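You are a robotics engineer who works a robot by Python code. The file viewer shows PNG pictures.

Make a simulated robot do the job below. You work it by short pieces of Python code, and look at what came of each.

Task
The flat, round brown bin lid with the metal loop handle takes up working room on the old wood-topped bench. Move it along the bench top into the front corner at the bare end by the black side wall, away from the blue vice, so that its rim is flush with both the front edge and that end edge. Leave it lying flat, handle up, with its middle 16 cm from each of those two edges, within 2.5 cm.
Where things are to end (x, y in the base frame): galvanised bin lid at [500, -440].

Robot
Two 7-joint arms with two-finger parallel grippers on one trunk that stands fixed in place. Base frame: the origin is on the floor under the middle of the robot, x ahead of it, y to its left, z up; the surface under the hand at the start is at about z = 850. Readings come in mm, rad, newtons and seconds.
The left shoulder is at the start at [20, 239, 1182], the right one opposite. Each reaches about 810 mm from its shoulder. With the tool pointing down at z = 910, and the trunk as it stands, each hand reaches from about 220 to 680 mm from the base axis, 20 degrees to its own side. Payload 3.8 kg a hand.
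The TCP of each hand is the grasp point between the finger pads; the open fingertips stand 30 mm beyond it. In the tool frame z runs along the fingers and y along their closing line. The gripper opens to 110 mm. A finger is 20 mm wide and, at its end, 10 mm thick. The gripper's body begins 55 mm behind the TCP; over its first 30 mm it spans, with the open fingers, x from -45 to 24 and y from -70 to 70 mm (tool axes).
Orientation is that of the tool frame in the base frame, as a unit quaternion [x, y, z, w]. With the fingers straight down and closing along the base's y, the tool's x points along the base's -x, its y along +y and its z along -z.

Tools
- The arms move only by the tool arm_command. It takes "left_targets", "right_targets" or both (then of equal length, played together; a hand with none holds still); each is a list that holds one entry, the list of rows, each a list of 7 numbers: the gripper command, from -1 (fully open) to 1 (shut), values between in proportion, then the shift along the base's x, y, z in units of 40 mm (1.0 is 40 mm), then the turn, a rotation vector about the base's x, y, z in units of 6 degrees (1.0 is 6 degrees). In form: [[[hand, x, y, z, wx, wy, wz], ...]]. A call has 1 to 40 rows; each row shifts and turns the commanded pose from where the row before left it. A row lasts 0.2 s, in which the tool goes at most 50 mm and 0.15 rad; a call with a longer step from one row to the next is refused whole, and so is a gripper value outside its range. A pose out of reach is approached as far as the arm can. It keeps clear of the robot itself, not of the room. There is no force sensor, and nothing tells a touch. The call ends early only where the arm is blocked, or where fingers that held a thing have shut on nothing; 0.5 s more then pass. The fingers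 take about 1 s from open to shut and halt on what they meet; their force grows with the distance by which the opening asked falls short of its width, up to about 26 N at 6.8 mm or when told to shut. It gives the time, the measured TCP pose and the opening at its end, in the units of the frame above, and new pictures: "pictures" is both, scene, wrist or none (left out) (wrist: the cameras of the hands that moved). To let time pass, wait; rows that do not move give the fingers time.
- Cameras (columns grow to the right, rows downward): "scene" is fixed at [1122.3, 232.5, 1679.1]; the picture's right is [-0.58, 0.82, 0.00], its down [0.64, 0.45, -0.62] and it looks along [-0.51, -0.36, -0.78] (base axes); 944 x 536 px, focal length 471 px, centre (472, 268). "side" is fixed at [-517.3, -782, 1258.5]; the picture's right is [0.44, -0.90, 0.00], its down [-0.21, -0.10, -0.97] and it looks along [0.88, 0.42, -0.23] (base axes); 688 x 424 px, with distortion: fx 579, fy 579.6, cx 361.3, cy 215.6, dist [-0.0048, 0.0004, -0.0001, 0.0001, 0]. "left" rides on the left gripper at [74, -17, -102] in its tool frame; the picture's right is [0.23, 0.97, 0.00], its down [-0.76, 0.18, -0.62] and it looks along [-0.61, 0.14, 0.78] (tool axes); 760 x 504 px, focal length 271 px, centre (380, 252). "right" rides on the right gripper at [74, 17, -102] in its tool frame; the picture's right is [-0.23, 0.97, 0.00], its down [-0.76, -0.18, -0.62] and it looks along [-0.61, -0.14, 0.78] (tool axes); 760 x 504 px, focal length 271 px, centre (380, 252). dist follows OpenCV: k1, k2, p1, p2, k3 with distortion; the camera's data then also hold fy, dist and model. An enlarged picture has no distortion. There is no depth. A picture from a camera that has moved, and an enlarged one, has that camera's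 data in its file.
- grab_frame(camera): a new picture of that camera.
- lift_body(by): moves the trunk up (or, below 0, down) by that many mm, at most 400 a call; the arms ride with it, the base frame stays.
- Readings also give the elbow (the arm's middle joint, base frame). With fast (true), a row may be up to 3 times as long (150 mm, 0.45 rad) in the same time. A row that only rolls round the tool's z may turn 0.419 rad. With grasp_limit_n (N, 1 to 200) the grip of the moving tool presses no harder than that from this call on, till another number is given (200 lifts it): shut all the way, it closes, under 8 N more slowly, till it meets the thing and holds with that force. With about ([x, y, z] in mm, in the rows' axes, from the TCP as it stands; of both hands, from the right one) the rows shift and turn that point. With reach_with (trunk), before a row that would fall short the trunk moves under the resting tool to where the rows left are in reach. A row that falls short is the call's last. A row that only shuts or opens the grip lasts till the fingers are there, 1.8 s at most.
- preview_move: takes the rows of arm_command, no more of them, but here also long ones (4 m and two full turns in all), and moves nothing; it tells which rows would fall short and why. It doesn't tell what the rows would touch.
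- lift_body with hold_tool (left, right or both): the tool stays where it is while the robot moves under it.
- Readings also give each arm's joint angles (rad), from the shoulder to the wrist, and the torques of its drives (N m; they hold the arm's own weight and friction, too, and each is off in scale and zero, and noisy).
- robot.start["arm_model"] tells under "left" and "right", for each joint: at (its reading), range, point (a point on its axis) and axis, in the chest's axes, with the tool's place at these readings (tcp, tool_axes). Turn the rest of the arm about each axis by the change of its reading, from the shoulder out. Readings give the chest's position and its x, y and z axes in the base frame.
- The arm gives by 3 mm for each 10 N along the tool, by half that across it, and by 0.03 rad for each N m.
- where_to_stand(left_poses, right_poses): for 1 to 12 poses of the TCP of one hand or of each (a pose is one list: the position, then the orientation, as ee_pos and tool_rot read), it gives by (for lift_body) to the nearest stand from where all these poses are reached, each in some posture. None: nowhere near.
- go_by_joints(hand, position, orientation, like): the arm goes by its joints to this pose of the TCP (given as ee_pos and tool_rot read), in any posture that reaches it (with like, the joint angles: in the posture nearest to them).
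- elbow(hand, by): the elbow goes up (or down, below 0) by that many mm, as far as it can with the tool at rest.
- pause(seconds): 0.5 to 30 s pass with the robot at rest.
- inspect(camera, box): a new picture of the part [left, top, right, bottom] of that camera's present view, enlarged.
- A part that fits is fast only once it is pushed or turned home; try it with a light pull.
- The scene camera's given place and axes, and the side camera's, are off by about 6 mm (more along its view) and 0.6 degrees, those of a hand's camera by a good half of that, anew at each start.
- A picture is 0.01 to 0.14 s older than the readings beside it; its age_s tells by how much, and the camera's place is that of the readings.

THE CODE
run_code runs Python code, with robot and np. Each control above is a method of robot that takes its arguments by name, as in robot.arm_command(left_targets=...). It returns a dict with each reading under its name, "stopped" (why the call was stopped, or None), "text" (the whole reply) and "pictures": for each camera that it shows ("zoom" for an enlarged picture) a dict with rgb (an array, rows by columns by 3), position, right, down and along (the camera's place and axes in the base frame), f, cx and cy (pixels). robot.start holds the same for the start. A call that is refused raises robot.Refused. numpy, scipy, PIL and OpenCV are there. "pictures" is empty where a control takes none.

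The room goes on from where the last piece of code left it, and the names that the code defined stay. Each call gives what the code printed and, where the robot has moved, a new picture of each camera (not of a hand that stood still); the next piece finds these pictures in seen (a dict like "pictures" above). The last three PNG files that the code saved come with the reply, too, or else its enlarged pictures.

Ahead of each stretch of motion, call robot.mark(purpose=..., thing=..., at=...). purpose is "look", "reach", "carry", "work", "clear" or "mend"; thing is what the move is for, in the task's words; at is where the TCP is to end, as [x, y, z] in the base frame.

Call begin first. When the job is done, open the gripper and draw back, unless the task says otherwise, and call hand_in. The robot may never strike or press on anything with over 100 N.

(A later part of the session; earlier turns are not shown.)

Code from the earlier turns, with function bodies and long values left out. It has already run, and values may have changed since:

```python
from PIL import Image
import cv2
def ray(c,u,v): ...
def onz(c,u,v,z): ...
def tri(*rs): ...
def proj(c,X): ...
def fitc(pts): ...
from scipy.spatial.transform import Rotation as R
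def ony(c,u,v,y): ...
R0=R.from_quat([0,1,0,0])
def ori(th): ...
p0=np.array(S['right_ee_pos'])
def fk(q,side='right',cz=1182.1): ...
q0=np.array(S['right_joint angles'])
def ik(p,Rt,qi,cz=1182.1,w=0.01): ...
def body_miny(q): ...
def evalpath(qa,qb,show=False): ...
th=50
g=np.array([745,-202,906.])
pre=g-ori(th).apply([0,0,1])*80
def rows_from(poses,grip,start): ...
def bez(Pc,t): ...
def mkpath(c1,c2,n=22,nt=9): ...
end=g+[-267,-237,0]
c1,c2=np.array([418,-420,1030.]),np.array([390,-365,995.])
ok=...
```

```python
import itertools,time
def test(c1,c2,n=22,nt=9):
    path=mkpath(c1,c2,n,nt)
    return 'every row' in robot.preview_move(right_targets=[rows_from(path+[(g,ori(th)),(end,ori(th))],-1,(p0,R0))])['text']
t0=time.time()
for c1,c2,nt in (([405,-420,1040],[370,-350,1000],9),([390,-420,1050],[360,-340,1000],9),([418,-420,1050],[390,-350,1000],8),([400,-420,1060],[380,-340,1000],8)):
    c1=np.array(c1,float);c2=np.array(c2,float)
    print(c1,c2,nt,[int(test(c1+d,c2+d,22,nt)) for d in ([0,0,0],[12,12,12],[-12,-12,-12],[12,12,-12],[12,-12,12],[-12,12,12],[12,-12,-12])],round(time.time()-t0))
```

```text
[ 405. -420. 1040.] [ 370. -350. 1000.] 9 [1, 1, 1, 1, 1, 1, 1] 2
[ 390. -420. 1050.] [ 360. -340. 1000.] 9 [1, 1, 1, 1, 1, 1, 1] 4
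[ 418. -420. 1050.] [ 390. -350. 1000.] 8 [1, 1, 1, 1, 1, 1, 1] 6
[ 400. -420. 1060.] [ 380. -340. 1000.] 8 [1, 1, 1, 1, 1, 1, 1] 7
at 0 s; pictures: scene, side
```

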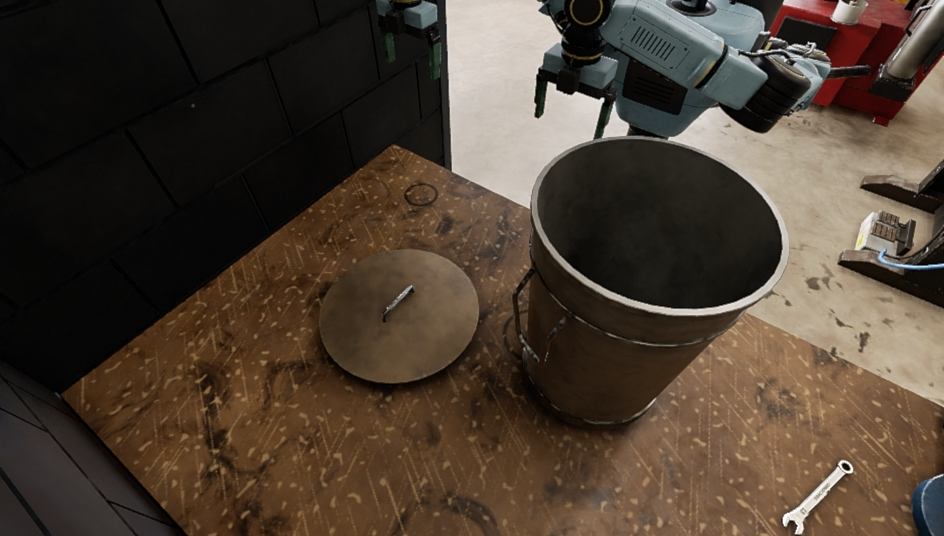

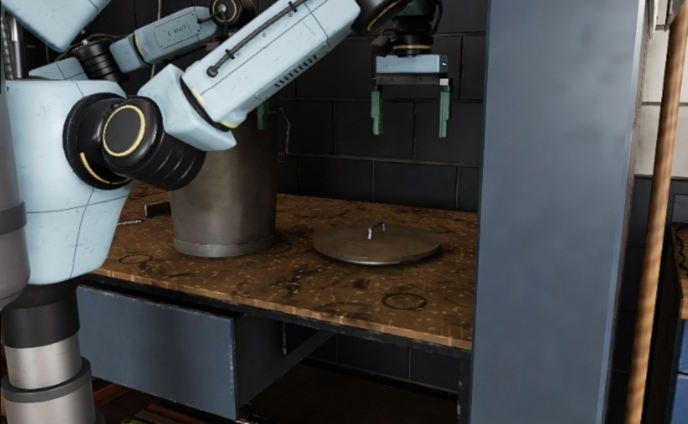

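```python
path=mkpath([400,-420,1060],[380,-340,1000],22,8)
rows=rows_from(path,[-1]*10+[0.0]*12,(p0,R0))
robot.mark(purpose='reach',thing='bin lid (loop handle)',at=g.tolist())
r=robot.arm_command(right_targets=[rows],pictures='none')
print(r['text'])
```

```text
time: 5.1
left_ee_pos: [417.5, -56.5, 1197.7]
left_tool_rot: [0.0, 1.0, 0.0, 0.0]
left_width: 110.0
left_joint angles: [1.874, -0.005, -1.311, 1.255, -1.349, 1.901, -1.803]
left_joint torques: [14.24, 2.81, 6.79, -1.75, 0.01, 0.07, 0.1]
left_elbow: [325.0, 209.3, 1285.0]
right_ee_pos: [682.4, -200.6, 960.2]
right_tool_rot: [0.001, 0.907, 0.001, 0.421]
right_width: 55.4
right_joint angles: [0.897, 0.332, -0.654, 1.306, 0.307, -1.14, 0.548]
right_joint torques: [12.04, 1.91, 5.35, 7.45, -0.52, 0.57, -0.07]
right_elbow: [278.5, -325.9, 1004.7]
right joints allow a turn about the tool's z of: [3.142, -4.712]
trunk travel left (down, up): [-279.0, 291.0]
chest position: [0.2, 0.4, 1181.8]
chest axes: [[1.0, 0.0001, 0.0], [-0.0001, 1.0, 0.0], [0.0, 0.0, 1.0]]
at 5 s; pictures: scene, right, side
```

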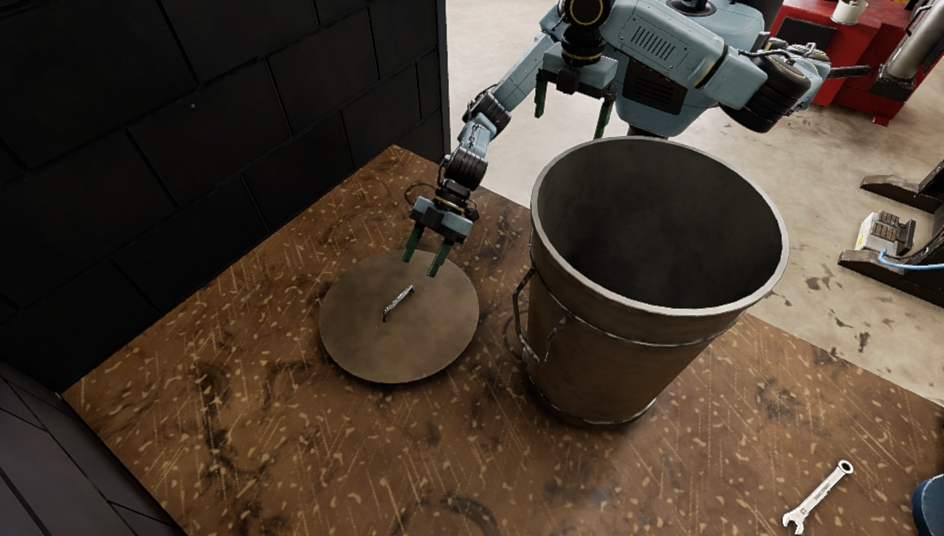

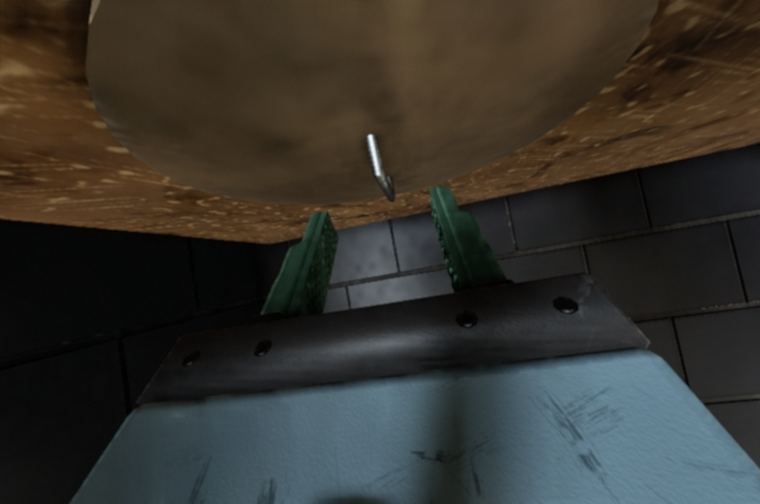

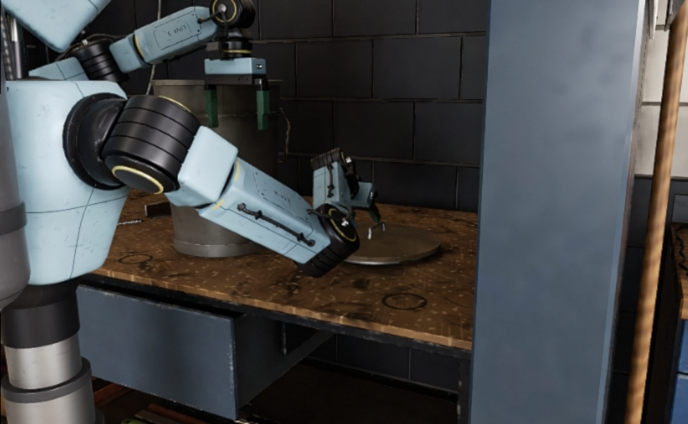

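```python
w1=robot.inspect(camera='right',box=[300,110,470,225])['pictures']['zoom']
s1=robot.inspect(camera='scene',box=[360,235,470,330])['pictures']['zoom']
d1=robot.inspect(camera='side',box=[325,180,425,250])['pictures']['zoom']
print(w1['position'])
for X in ([725.4,-202.7,899.1],[807.5,-202.6,898.3],[722.7,-201.9,875.4],[812.1,-202.6,874.8]): print(proj(w1,X),proj(s1,X),proj(d1,X))
pc=np.array(r['right_ee_pos']);Rc=R.from_quat(r['right_tool_rot'])
for y in (-32.7,32.7):
    X=pc+Rc.apply([0,y,30]);print(X,proj(w1,X),proj(s1,X),proj(d1,X))
```

```text
[ 557.8 -182.   967.8]
[308.31 197.18] [449.64 287.72] [314.02 293.59]
[381.59 335.81] [298.4  443.82] [395.1  251.56]
[281.44  28.11] [462.42 321.84] [309.23 351.11]
[365.36 235.85] [299.31 489.03] [398.92 302.23]
[ 705.28 -233.27  940.75] [106.54 505.05] [408.67 142.73] [362.91 211.83]
[ 705.35 -167.87  940.92] [612.48 403.08] [550.68 225.64] [215.07 195.03]
at 5 s; pictures: 089_zoom.png, 090_zoom.png, 091_zoom.png
```

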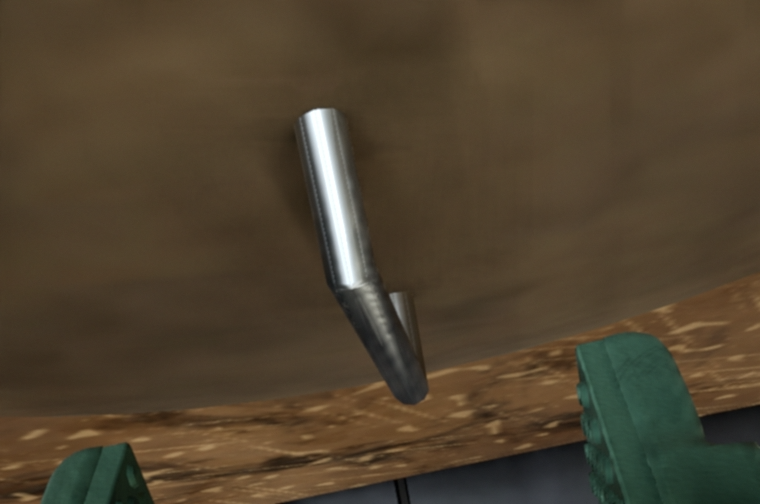

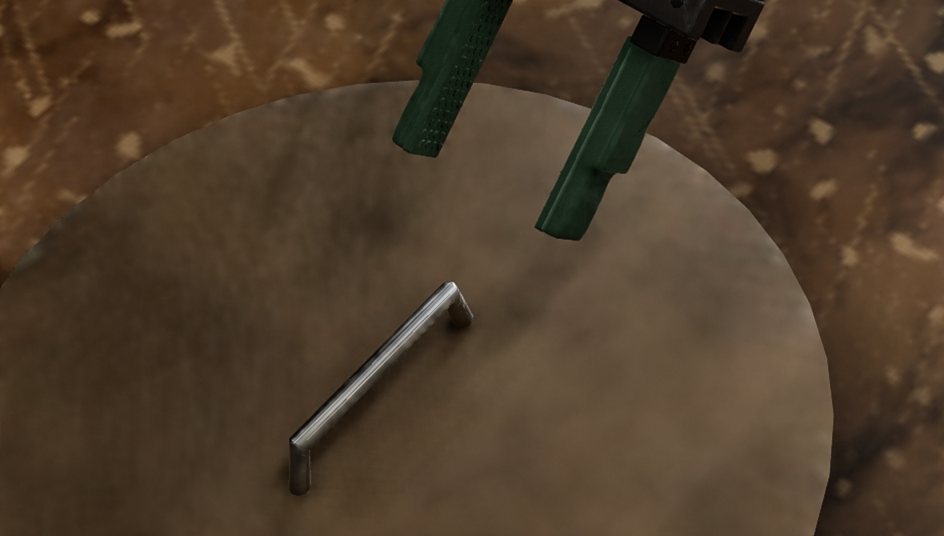

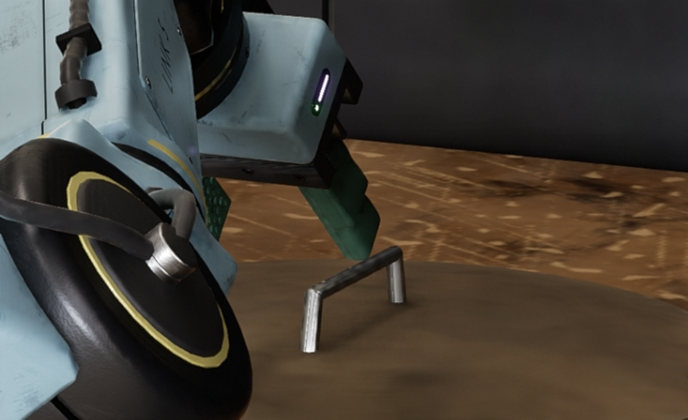

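```python
pw=[(354,281),(408,388),(321,122),(398,297)]
ps=[(450,288),(298,444),(462,321),(299,489)]
pd=[(314,293),(395,252),(309,351),(398,302)]
for a,b,c in zip(pw,ps,pd):
    print(tri(ray(w1,*a),ray(s1,*b)), tri(ray(w1,*a),ray(s1,b[0]-9,b[1]-3)), tri(ray(s1,b[0]-9,b[1]-3),ray(d1,c[0]-3,c[1]-30)))
# finger tip corners, for the hand camera's own offset
for y in (-27.7,27.7,37.7):
    for x in (10,-10):
        X=pc+Rc.apply([x,y,30]);print(x,y,proj(w1,X),proj(s1,X),proj(d1,X))
for x in (10,-10): print(proj(d1,pc+Rc.apply([x,-37.7,30])))
W=seen['right']
rimw=[(97,0),(86,55),(95,110),(135,155),(200,189),(280,203),(440,183),(510,155),(575,113),(630,58),(657,5)]
for z in (865,870,875,880): print(z,fitc([onz(W,u,v,z) for u,v in rimw]))
d2=robot.inspect(camera='side',box=[360,195,395,225])['pictures']['zoom']
d3=robot.inspect(camera='side',box=[190,30,290,140])['pictures']['zoom']
```

```text
(array([ 730.8, -197.8,  910.1]), [np.float64(1.3), np.float64(1.3)]) (array([ 732.1, -199.3,  910.5]), [np.float64(0.3), np.float64(0.3)]) (array([ 731.8, -199.1,  910.3]), [np.float64(0.7), np.float64(0.7)])
(array([ 811.7, -198.2,  908.8]), [np.float64(1.3), np.float64(1.3)]) (array([ 813. , -199.6,  909.3]), [np.float64(0.2), np.float64(0.2)]) (array([ 813.1, -199.1,  909.9]), [np.float64(0.4), np.float64(0.4)])
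(array([ 728. , -197.9,  886.8]), [np.float64(1.6), np.float64(1.6)]) (array([ 729.2, -199.4,  887. ]), [np.float64(0.1), np.float64(0.1)]) (array([ 728.6, -198.8,  886.6]), [np.float64(1.0), np.float64(1.0)])
(array([ 816.9, -197.2,  887.4]), [np.float64(1.2), np.float64(1.2)]) (array([ 818.1, -198.7,  887.8]), [np.float64(0.3), np.float64(0.3)]) (array([ 817.5, -199. ,  886.8]), [np.float64(0.6), np.float64(0.6)])
10 -27.7 [115.91 431.22] [433.22 151.11] [344.45 232.73]
-10 -27.7 [168.1  559.12] [405.07 146.69] [358.3  188.44]
10 27.7 [561.47 337.33] [552.63 220.7 ] [218.99 218.09]
-10 27.7 [580.74 479.43] [526.25 217.58] [233.3  174.62]
10 37.7 [647.35 319.24] [574.72 233.58] [196.79 215.5 ]
-10 37.7 [659.86 464.15] [548.68 230.7 ] [211.18 172.17]
[367.55 235.42]
[381.32 190.98]
865 (array([ 800.3 , -201.15]), np.float64(181.19274812445175), array([ 1.48,  0.64,  1.19, -0.56, -0.78, -2.26,  2.43,  1.57, -1.96, -0.93, -0.87]))
870 (array([ 788.5 , -200.22]), np.float64(172.37987127014432), array([ 1.4 ,  0.61,  1.13, -0.54, -0.74, -2.15,  2.32,  1.49, -1.87, -0.89, -0.82]))
875 (array([ 776.71, -199.29]), np.float64(163.56699441584541), array([ 1.33,  0.58,  1.07, -0.51, -0.7 , -2.04,  2.2 ,  1.41, -1.77, -0.84, -0.78]))
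880 (array([ 764.91, -198.35]), np.float64(154.75411756154216), array([ 1.26,  0.55,  1.02, -0.48, -0.67, -1.93,  2.08,  1.34, -1.68, -0.8 , -0.74]))
at 5 s; pictures: 092_zoom.png, 093_zoom.png
```

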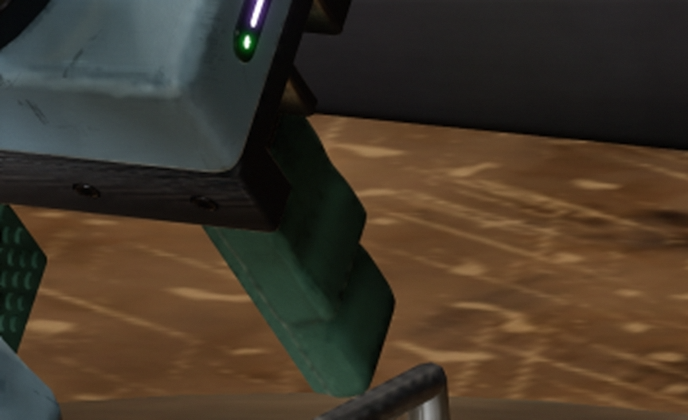

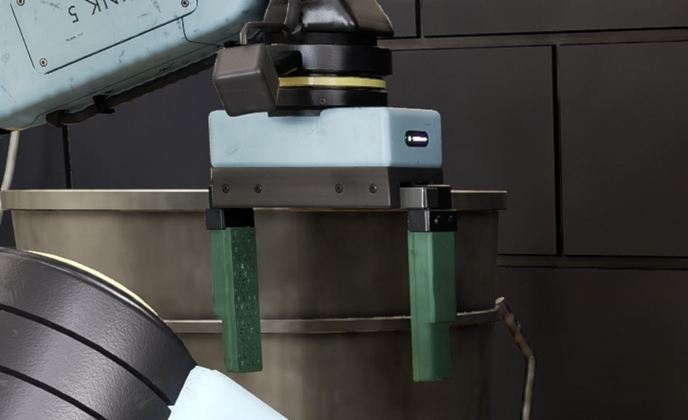

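```python
g=np.array([753,-200,917.0])
def ease(n): 
    s=np.linspace(0,1,n+1)[1:];return 3*s**2-2*s**3
path=[(pre+(g-pre)*t,ori(th)) for t in ease(6)]
rows=rows_from(path,0.0,(pre,ori(th)))
pv=robot.preview_move(right_targets=[rows+[[0,-273/40,-240/40,0,0,0,0]]])['text'];print(pv)
if 'every row' in pv:
    robot.mark(purpose='reach',thing='bin lid (loop handle)',at=g.tolist())
    r=robot.arm_command(right_targets=[rows])
    print(r['text'])
    d1=robot.inspect(camera='side',box=[325,190,425,260])['pictures']['zoom']
    s1=robot.inspect(camera='scene',box=[360,235,470,330])['pictures']['zoom']
```

```text
every row is in reach
time: 6.8
left_ee_pos: [417.6, -56.5, 1197.6]
left_tool_rot: [0.0, 1.0, 0.0, 0.0]
left_width: 110.0
left_joint angles: [1.874, -0.005, -1.311, 1.255, -1.349, 1.901, -1.803]
left_joint torques: [13.71, 2.63, 7.01, -1.96, 0.0, 0.16, 0.07]
left_elbow: [325.0, 209.3, 1285.0]
right_ee_pos: [752.3, -199.5, 917.2]
right_tool_rot: [0.002, 0.907, 0.001, 0.421]
right_width: 55.4
right_joint angles: [1.086, 0.133, -0.665, 0.663, 0.339, -0.784, 0.4]
right_joint torques: [13.63, 0.6, 2.69, 7.97, -0.49, 0.44, -0.07]
right_elbow: [316.8, -262.2, 1050.5]
right joints allow a turn about the tool's z of: [3.316, -3.84]
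trunk travel left (down, up): [-279.0, 291.0]
chest position: [0.3, 0.4, 1181.8]
chest axes: [[1.0, 0.0, -0.0001], [0.0, 1.0, 0.0], [0.0001, 0.0, 1.0]]
at 7 s; pictures: scene, right, side, 096_zoom.png, 097_zoom.png
```

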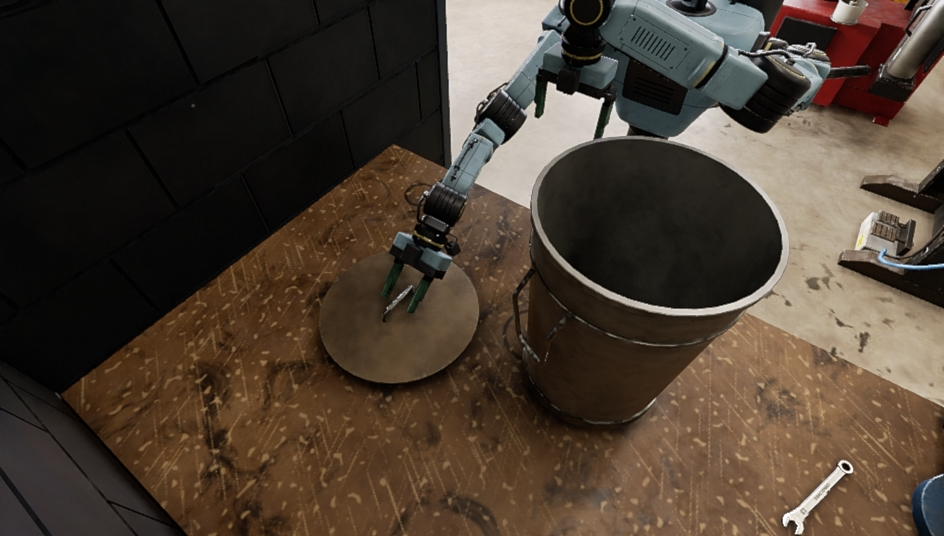

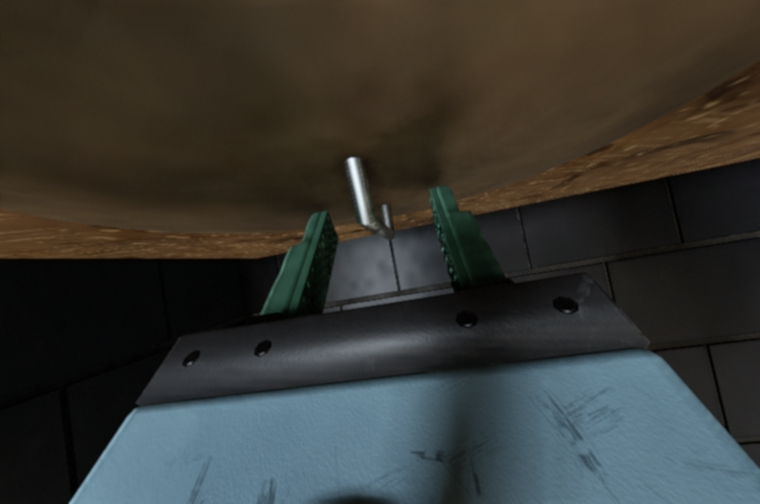

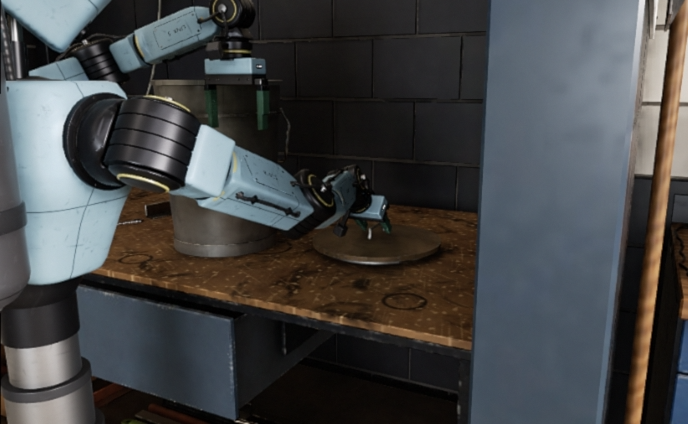

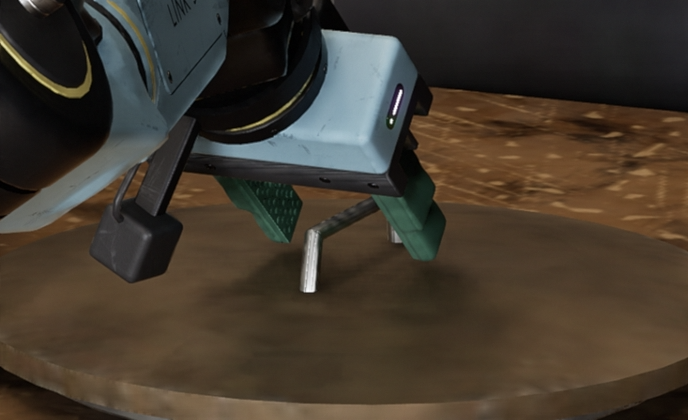

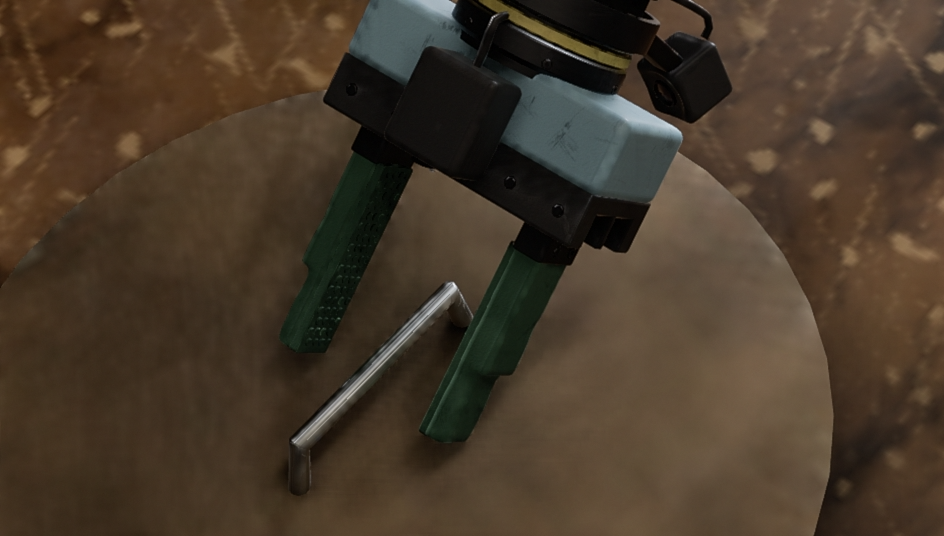

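```python
r=robot.arm_command(right_targets=[[[1,0,0,0,0,0,0]]])
print(r['right_ee_pos'],r['right_width'],r['right_joint torques'],r['stopped'])
rg=r
wg=robot.grab_frame(camera='right')['pictures']['right']
lid0=np.array([773,-199.5])
shift=np.r_[np.array([500,-440])-lid0,0]
if 3<r['right_width']<12:
    n=20
    v=np.minimum(np.minimum(np.arange(1,n+1),np.arange(n,0,-1))/5,1);s=np.cumsum(v)/v.sum()
    path=[(g+shift*t,ori(th)) for t in s]
    rows=rows_from(path,1.0,(g,ori(th)))
    end=g+shift
    robot.mark(purpose='carry',thing='bin lid',at=end.tolist())
    r=robot.arm_command(right_targets=[rows])
    print(r['text'])
```

```text
[752.2, -199.8, 917.2] 7.9 [13.73, -1.47, 2.23, 8.26, -0.08, 0.62, -0.12] None
time: 12.1
left_ee_pos: [417.7, -56.4, 1197.6]
left_tool_rot: [0.0, 1.0, 0.0, 0.0]
left_width: 110.0
left_joint angles: [1.873, -0.005, -1.311, 1.257, -1.349, 1.901, -1.803]
left_joint torques: [13.99, 2.22, 6.71, -1.77, -0.07, 0.09, 0.1]
left_elbow: [325.0, 209.3, 1285.0]
right_ee_pos: [480.0, -439.6, 917.2]
right_tool_rot: [0.0, 0.906, -0.001, 0.424]
right_width: 8.0
right_joint angles: [0.035, 1.216, -0.237, 1.946, 0.679, -0.757, 0.656]
right_joint torques: [5.4, 17.38, 8.3, 3.46, -0.69, 0.18, -0.06]
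right_elbow: [52.4, -536.6, 1068.7]
right joints allow a turn about the tool's z of: [5.411, -4.014]
trunk travel left (down, up): [-279.0, 291.0]
chest position: [0.4, 0.5, 1182.3]
chest axes: [[1.0, 0.0, -0.0002], [0.0, 1.0, -0.0001], [0.0002, 0.0001, 1.0]]
at 12 s; pictures: scene, right, side
```

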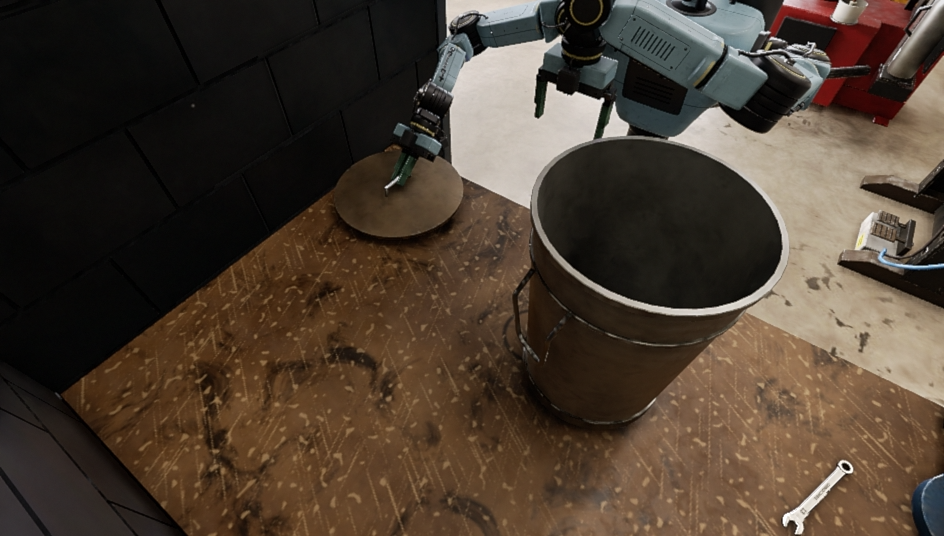

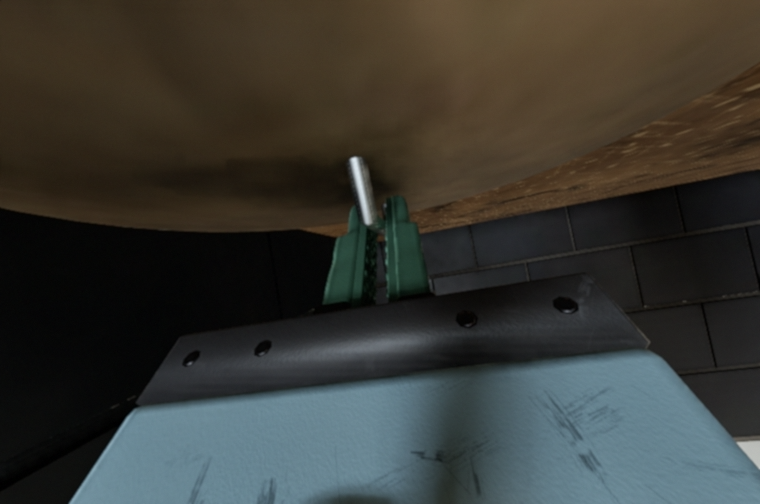

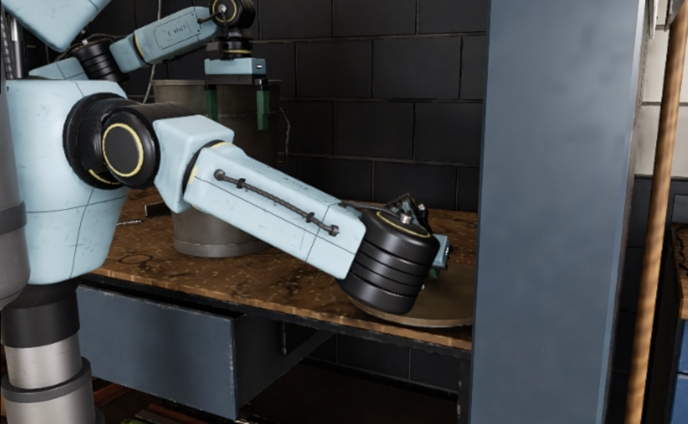

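```python
s2=robot.inspect(camera='scene',box=[300,130,500,250])['pictures']['zoom']
d2=robot.inspect(camera='side',box=[330,260,490,370])['pictures']['zoom']
im=s2['rgb'].copy()
off=np.array([9,3])*s2['f']/s1['f']
for a in np.linspace(0,2*np.pi,36,endpoint=False):
    u=proj(s2,[500+161*np.cos(a),-440+161*np.sin(a),876])+off;cv2.circle(im,tuple(int(round(x)) for x in u),2,(0,255,0),-1)
for t in np.arange(0,420,20):
    for X in ([340+t,-600,850],[340,-600+t,850]):
        u=proj(s2,X)+off;cv2.circle(im,tuple(int(round(x)) for x in u),2,(255,0,0),-1)
Image.fromarray(im).save('chk.png');Image.fromarray(d2['rgb']).save('chk2.png')
```

```text
at 12 s; pictures: chk.png, chk2.png
```

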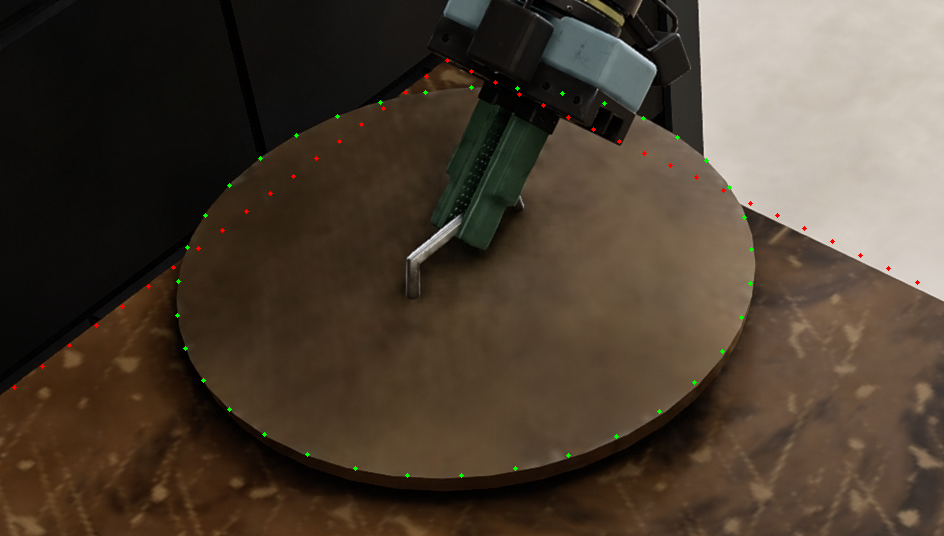

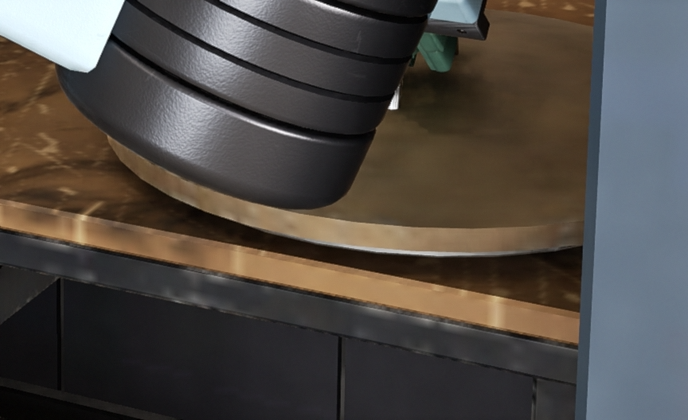

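```python
fin=end+[-25,65,135]
path=[(bez([end,end+[-20,0,55],end+[-25,10,110],fin],t),ori(th)) for t in ease(8)]
rows=[[-1,0,0,0,0,0,0]]+rows_from(path,-1.0,(end,ori(th)))
pv=robot.preview_move(right_targets=[rows])['text'];print(pv)
if 'every row' in pv:
    robot.mark(purpose='clear',thing='bin lid',at=fin.tolist())
    r=robot.arm_command(right_targets=[rows]);print(r['text'])
    s3=robot.inspect(camera='scene',box=[300,130,500,250])['pictures']['zoom']
    im=s3['rgb'].copy()
    for a in np.linspace(0,2*np.pi,36,endpoint=False):
        u=proj(s3,[500+161*np.cos(a),-440+161*np.sin(a),876])+off;cv2.circle(im,tuple(int(round(x)) for x in u),2,(0,255,0),-1)
    Image.fromarray(im).save('chk3.png')
```

```text
every row is in reach
time: 15.1
left_ee_pos: [417.5, -56.5, 1197.7]
left_tool_rot: [0.0, 1.0, 0.0, 0.0]
left_width: 110.0
left_joint angles: [1.873, -0.005, -1.311, 1.257, -1.349, 1.901, -1.803]
left_joint torques: [14.45, 3.18, 6.68, -1.29, -0.02, 0.07, 0.12]
left_elbow: [325.0, 209.3, 1285.0]
right_ee_pos: [453.8, -374.4, 1053.9]
right_tool_rot: [0.0, 0.906, -0.001, 0.424]
right_width: 109.8
right_joint angles: [0.314, 1.3, -0.206, 2.264, 0.843, -1.176, 0.791]
right_joint torques: [5.33, 14.19, 7.67, 1.23, -0.68, 0.5, -0.13]
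right_elbow: [74.0, -546.2, 1104.0]
right joints allow a turn about the tool's z of: [3.84, -3.84]
trunk travel left (down, up): [-279.0, 291.0]
chest position: [0.1, 0.4, 1182.3]
chest axes: [[1.0, 0.0, 0.0001], [0.0, 1.0, 0.0], [-0.0001, 0.0, 1.0]]
at 15 s; pictures: scene, right, side, chk3.png
```

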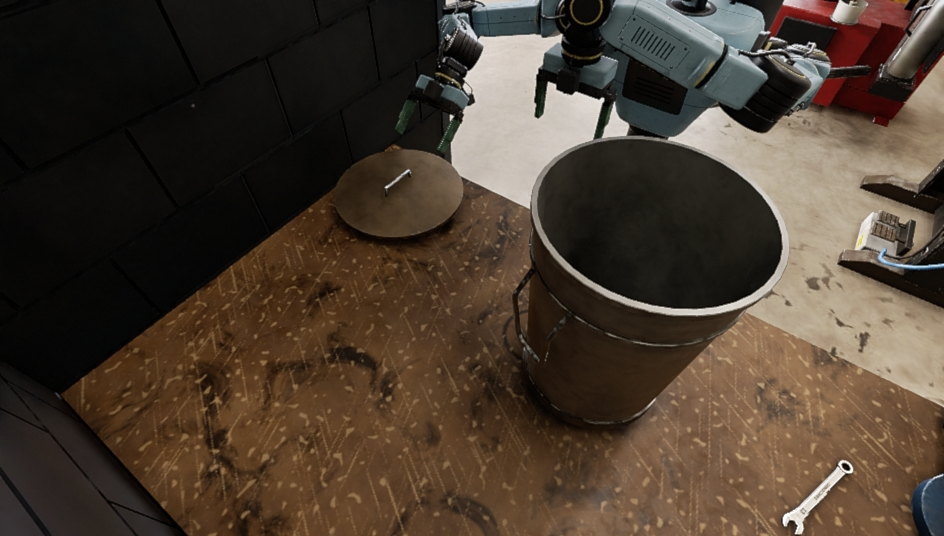

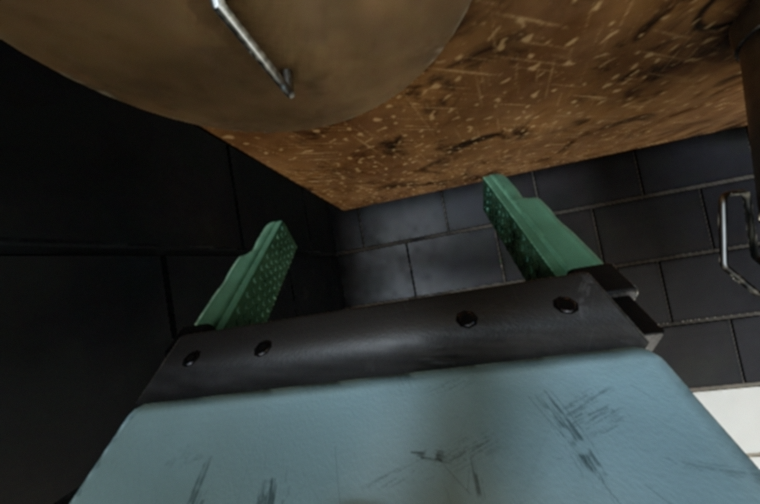

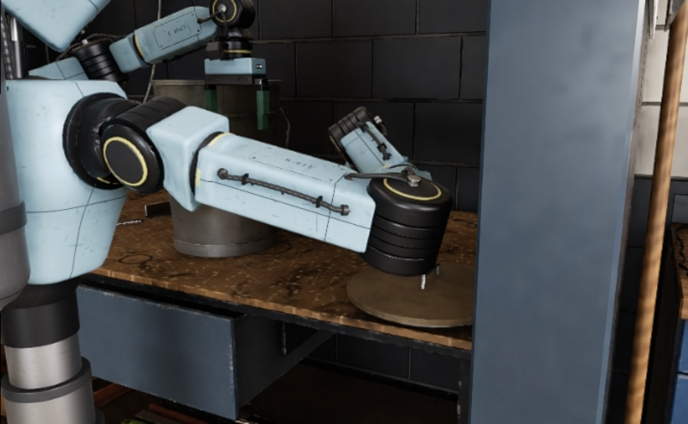

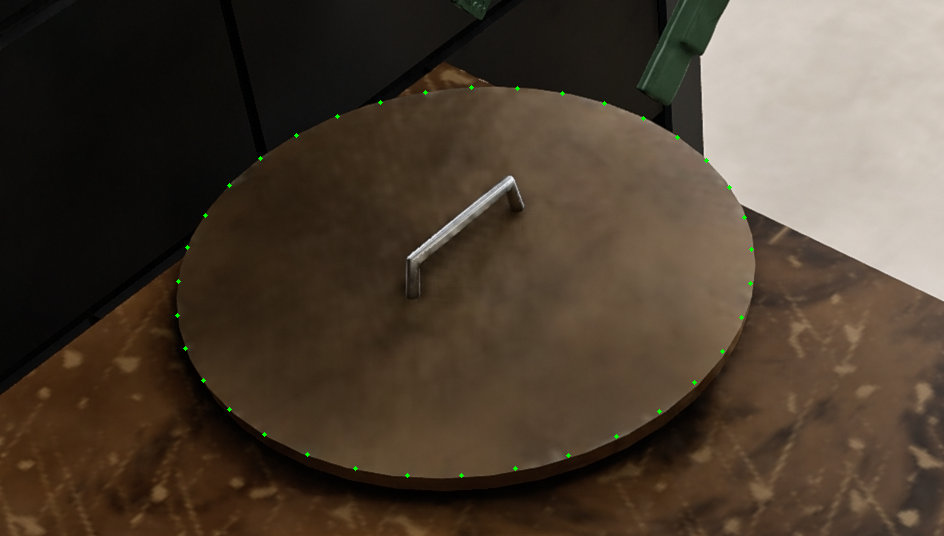

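Request:
hand_in()

```text
Handed in.
```

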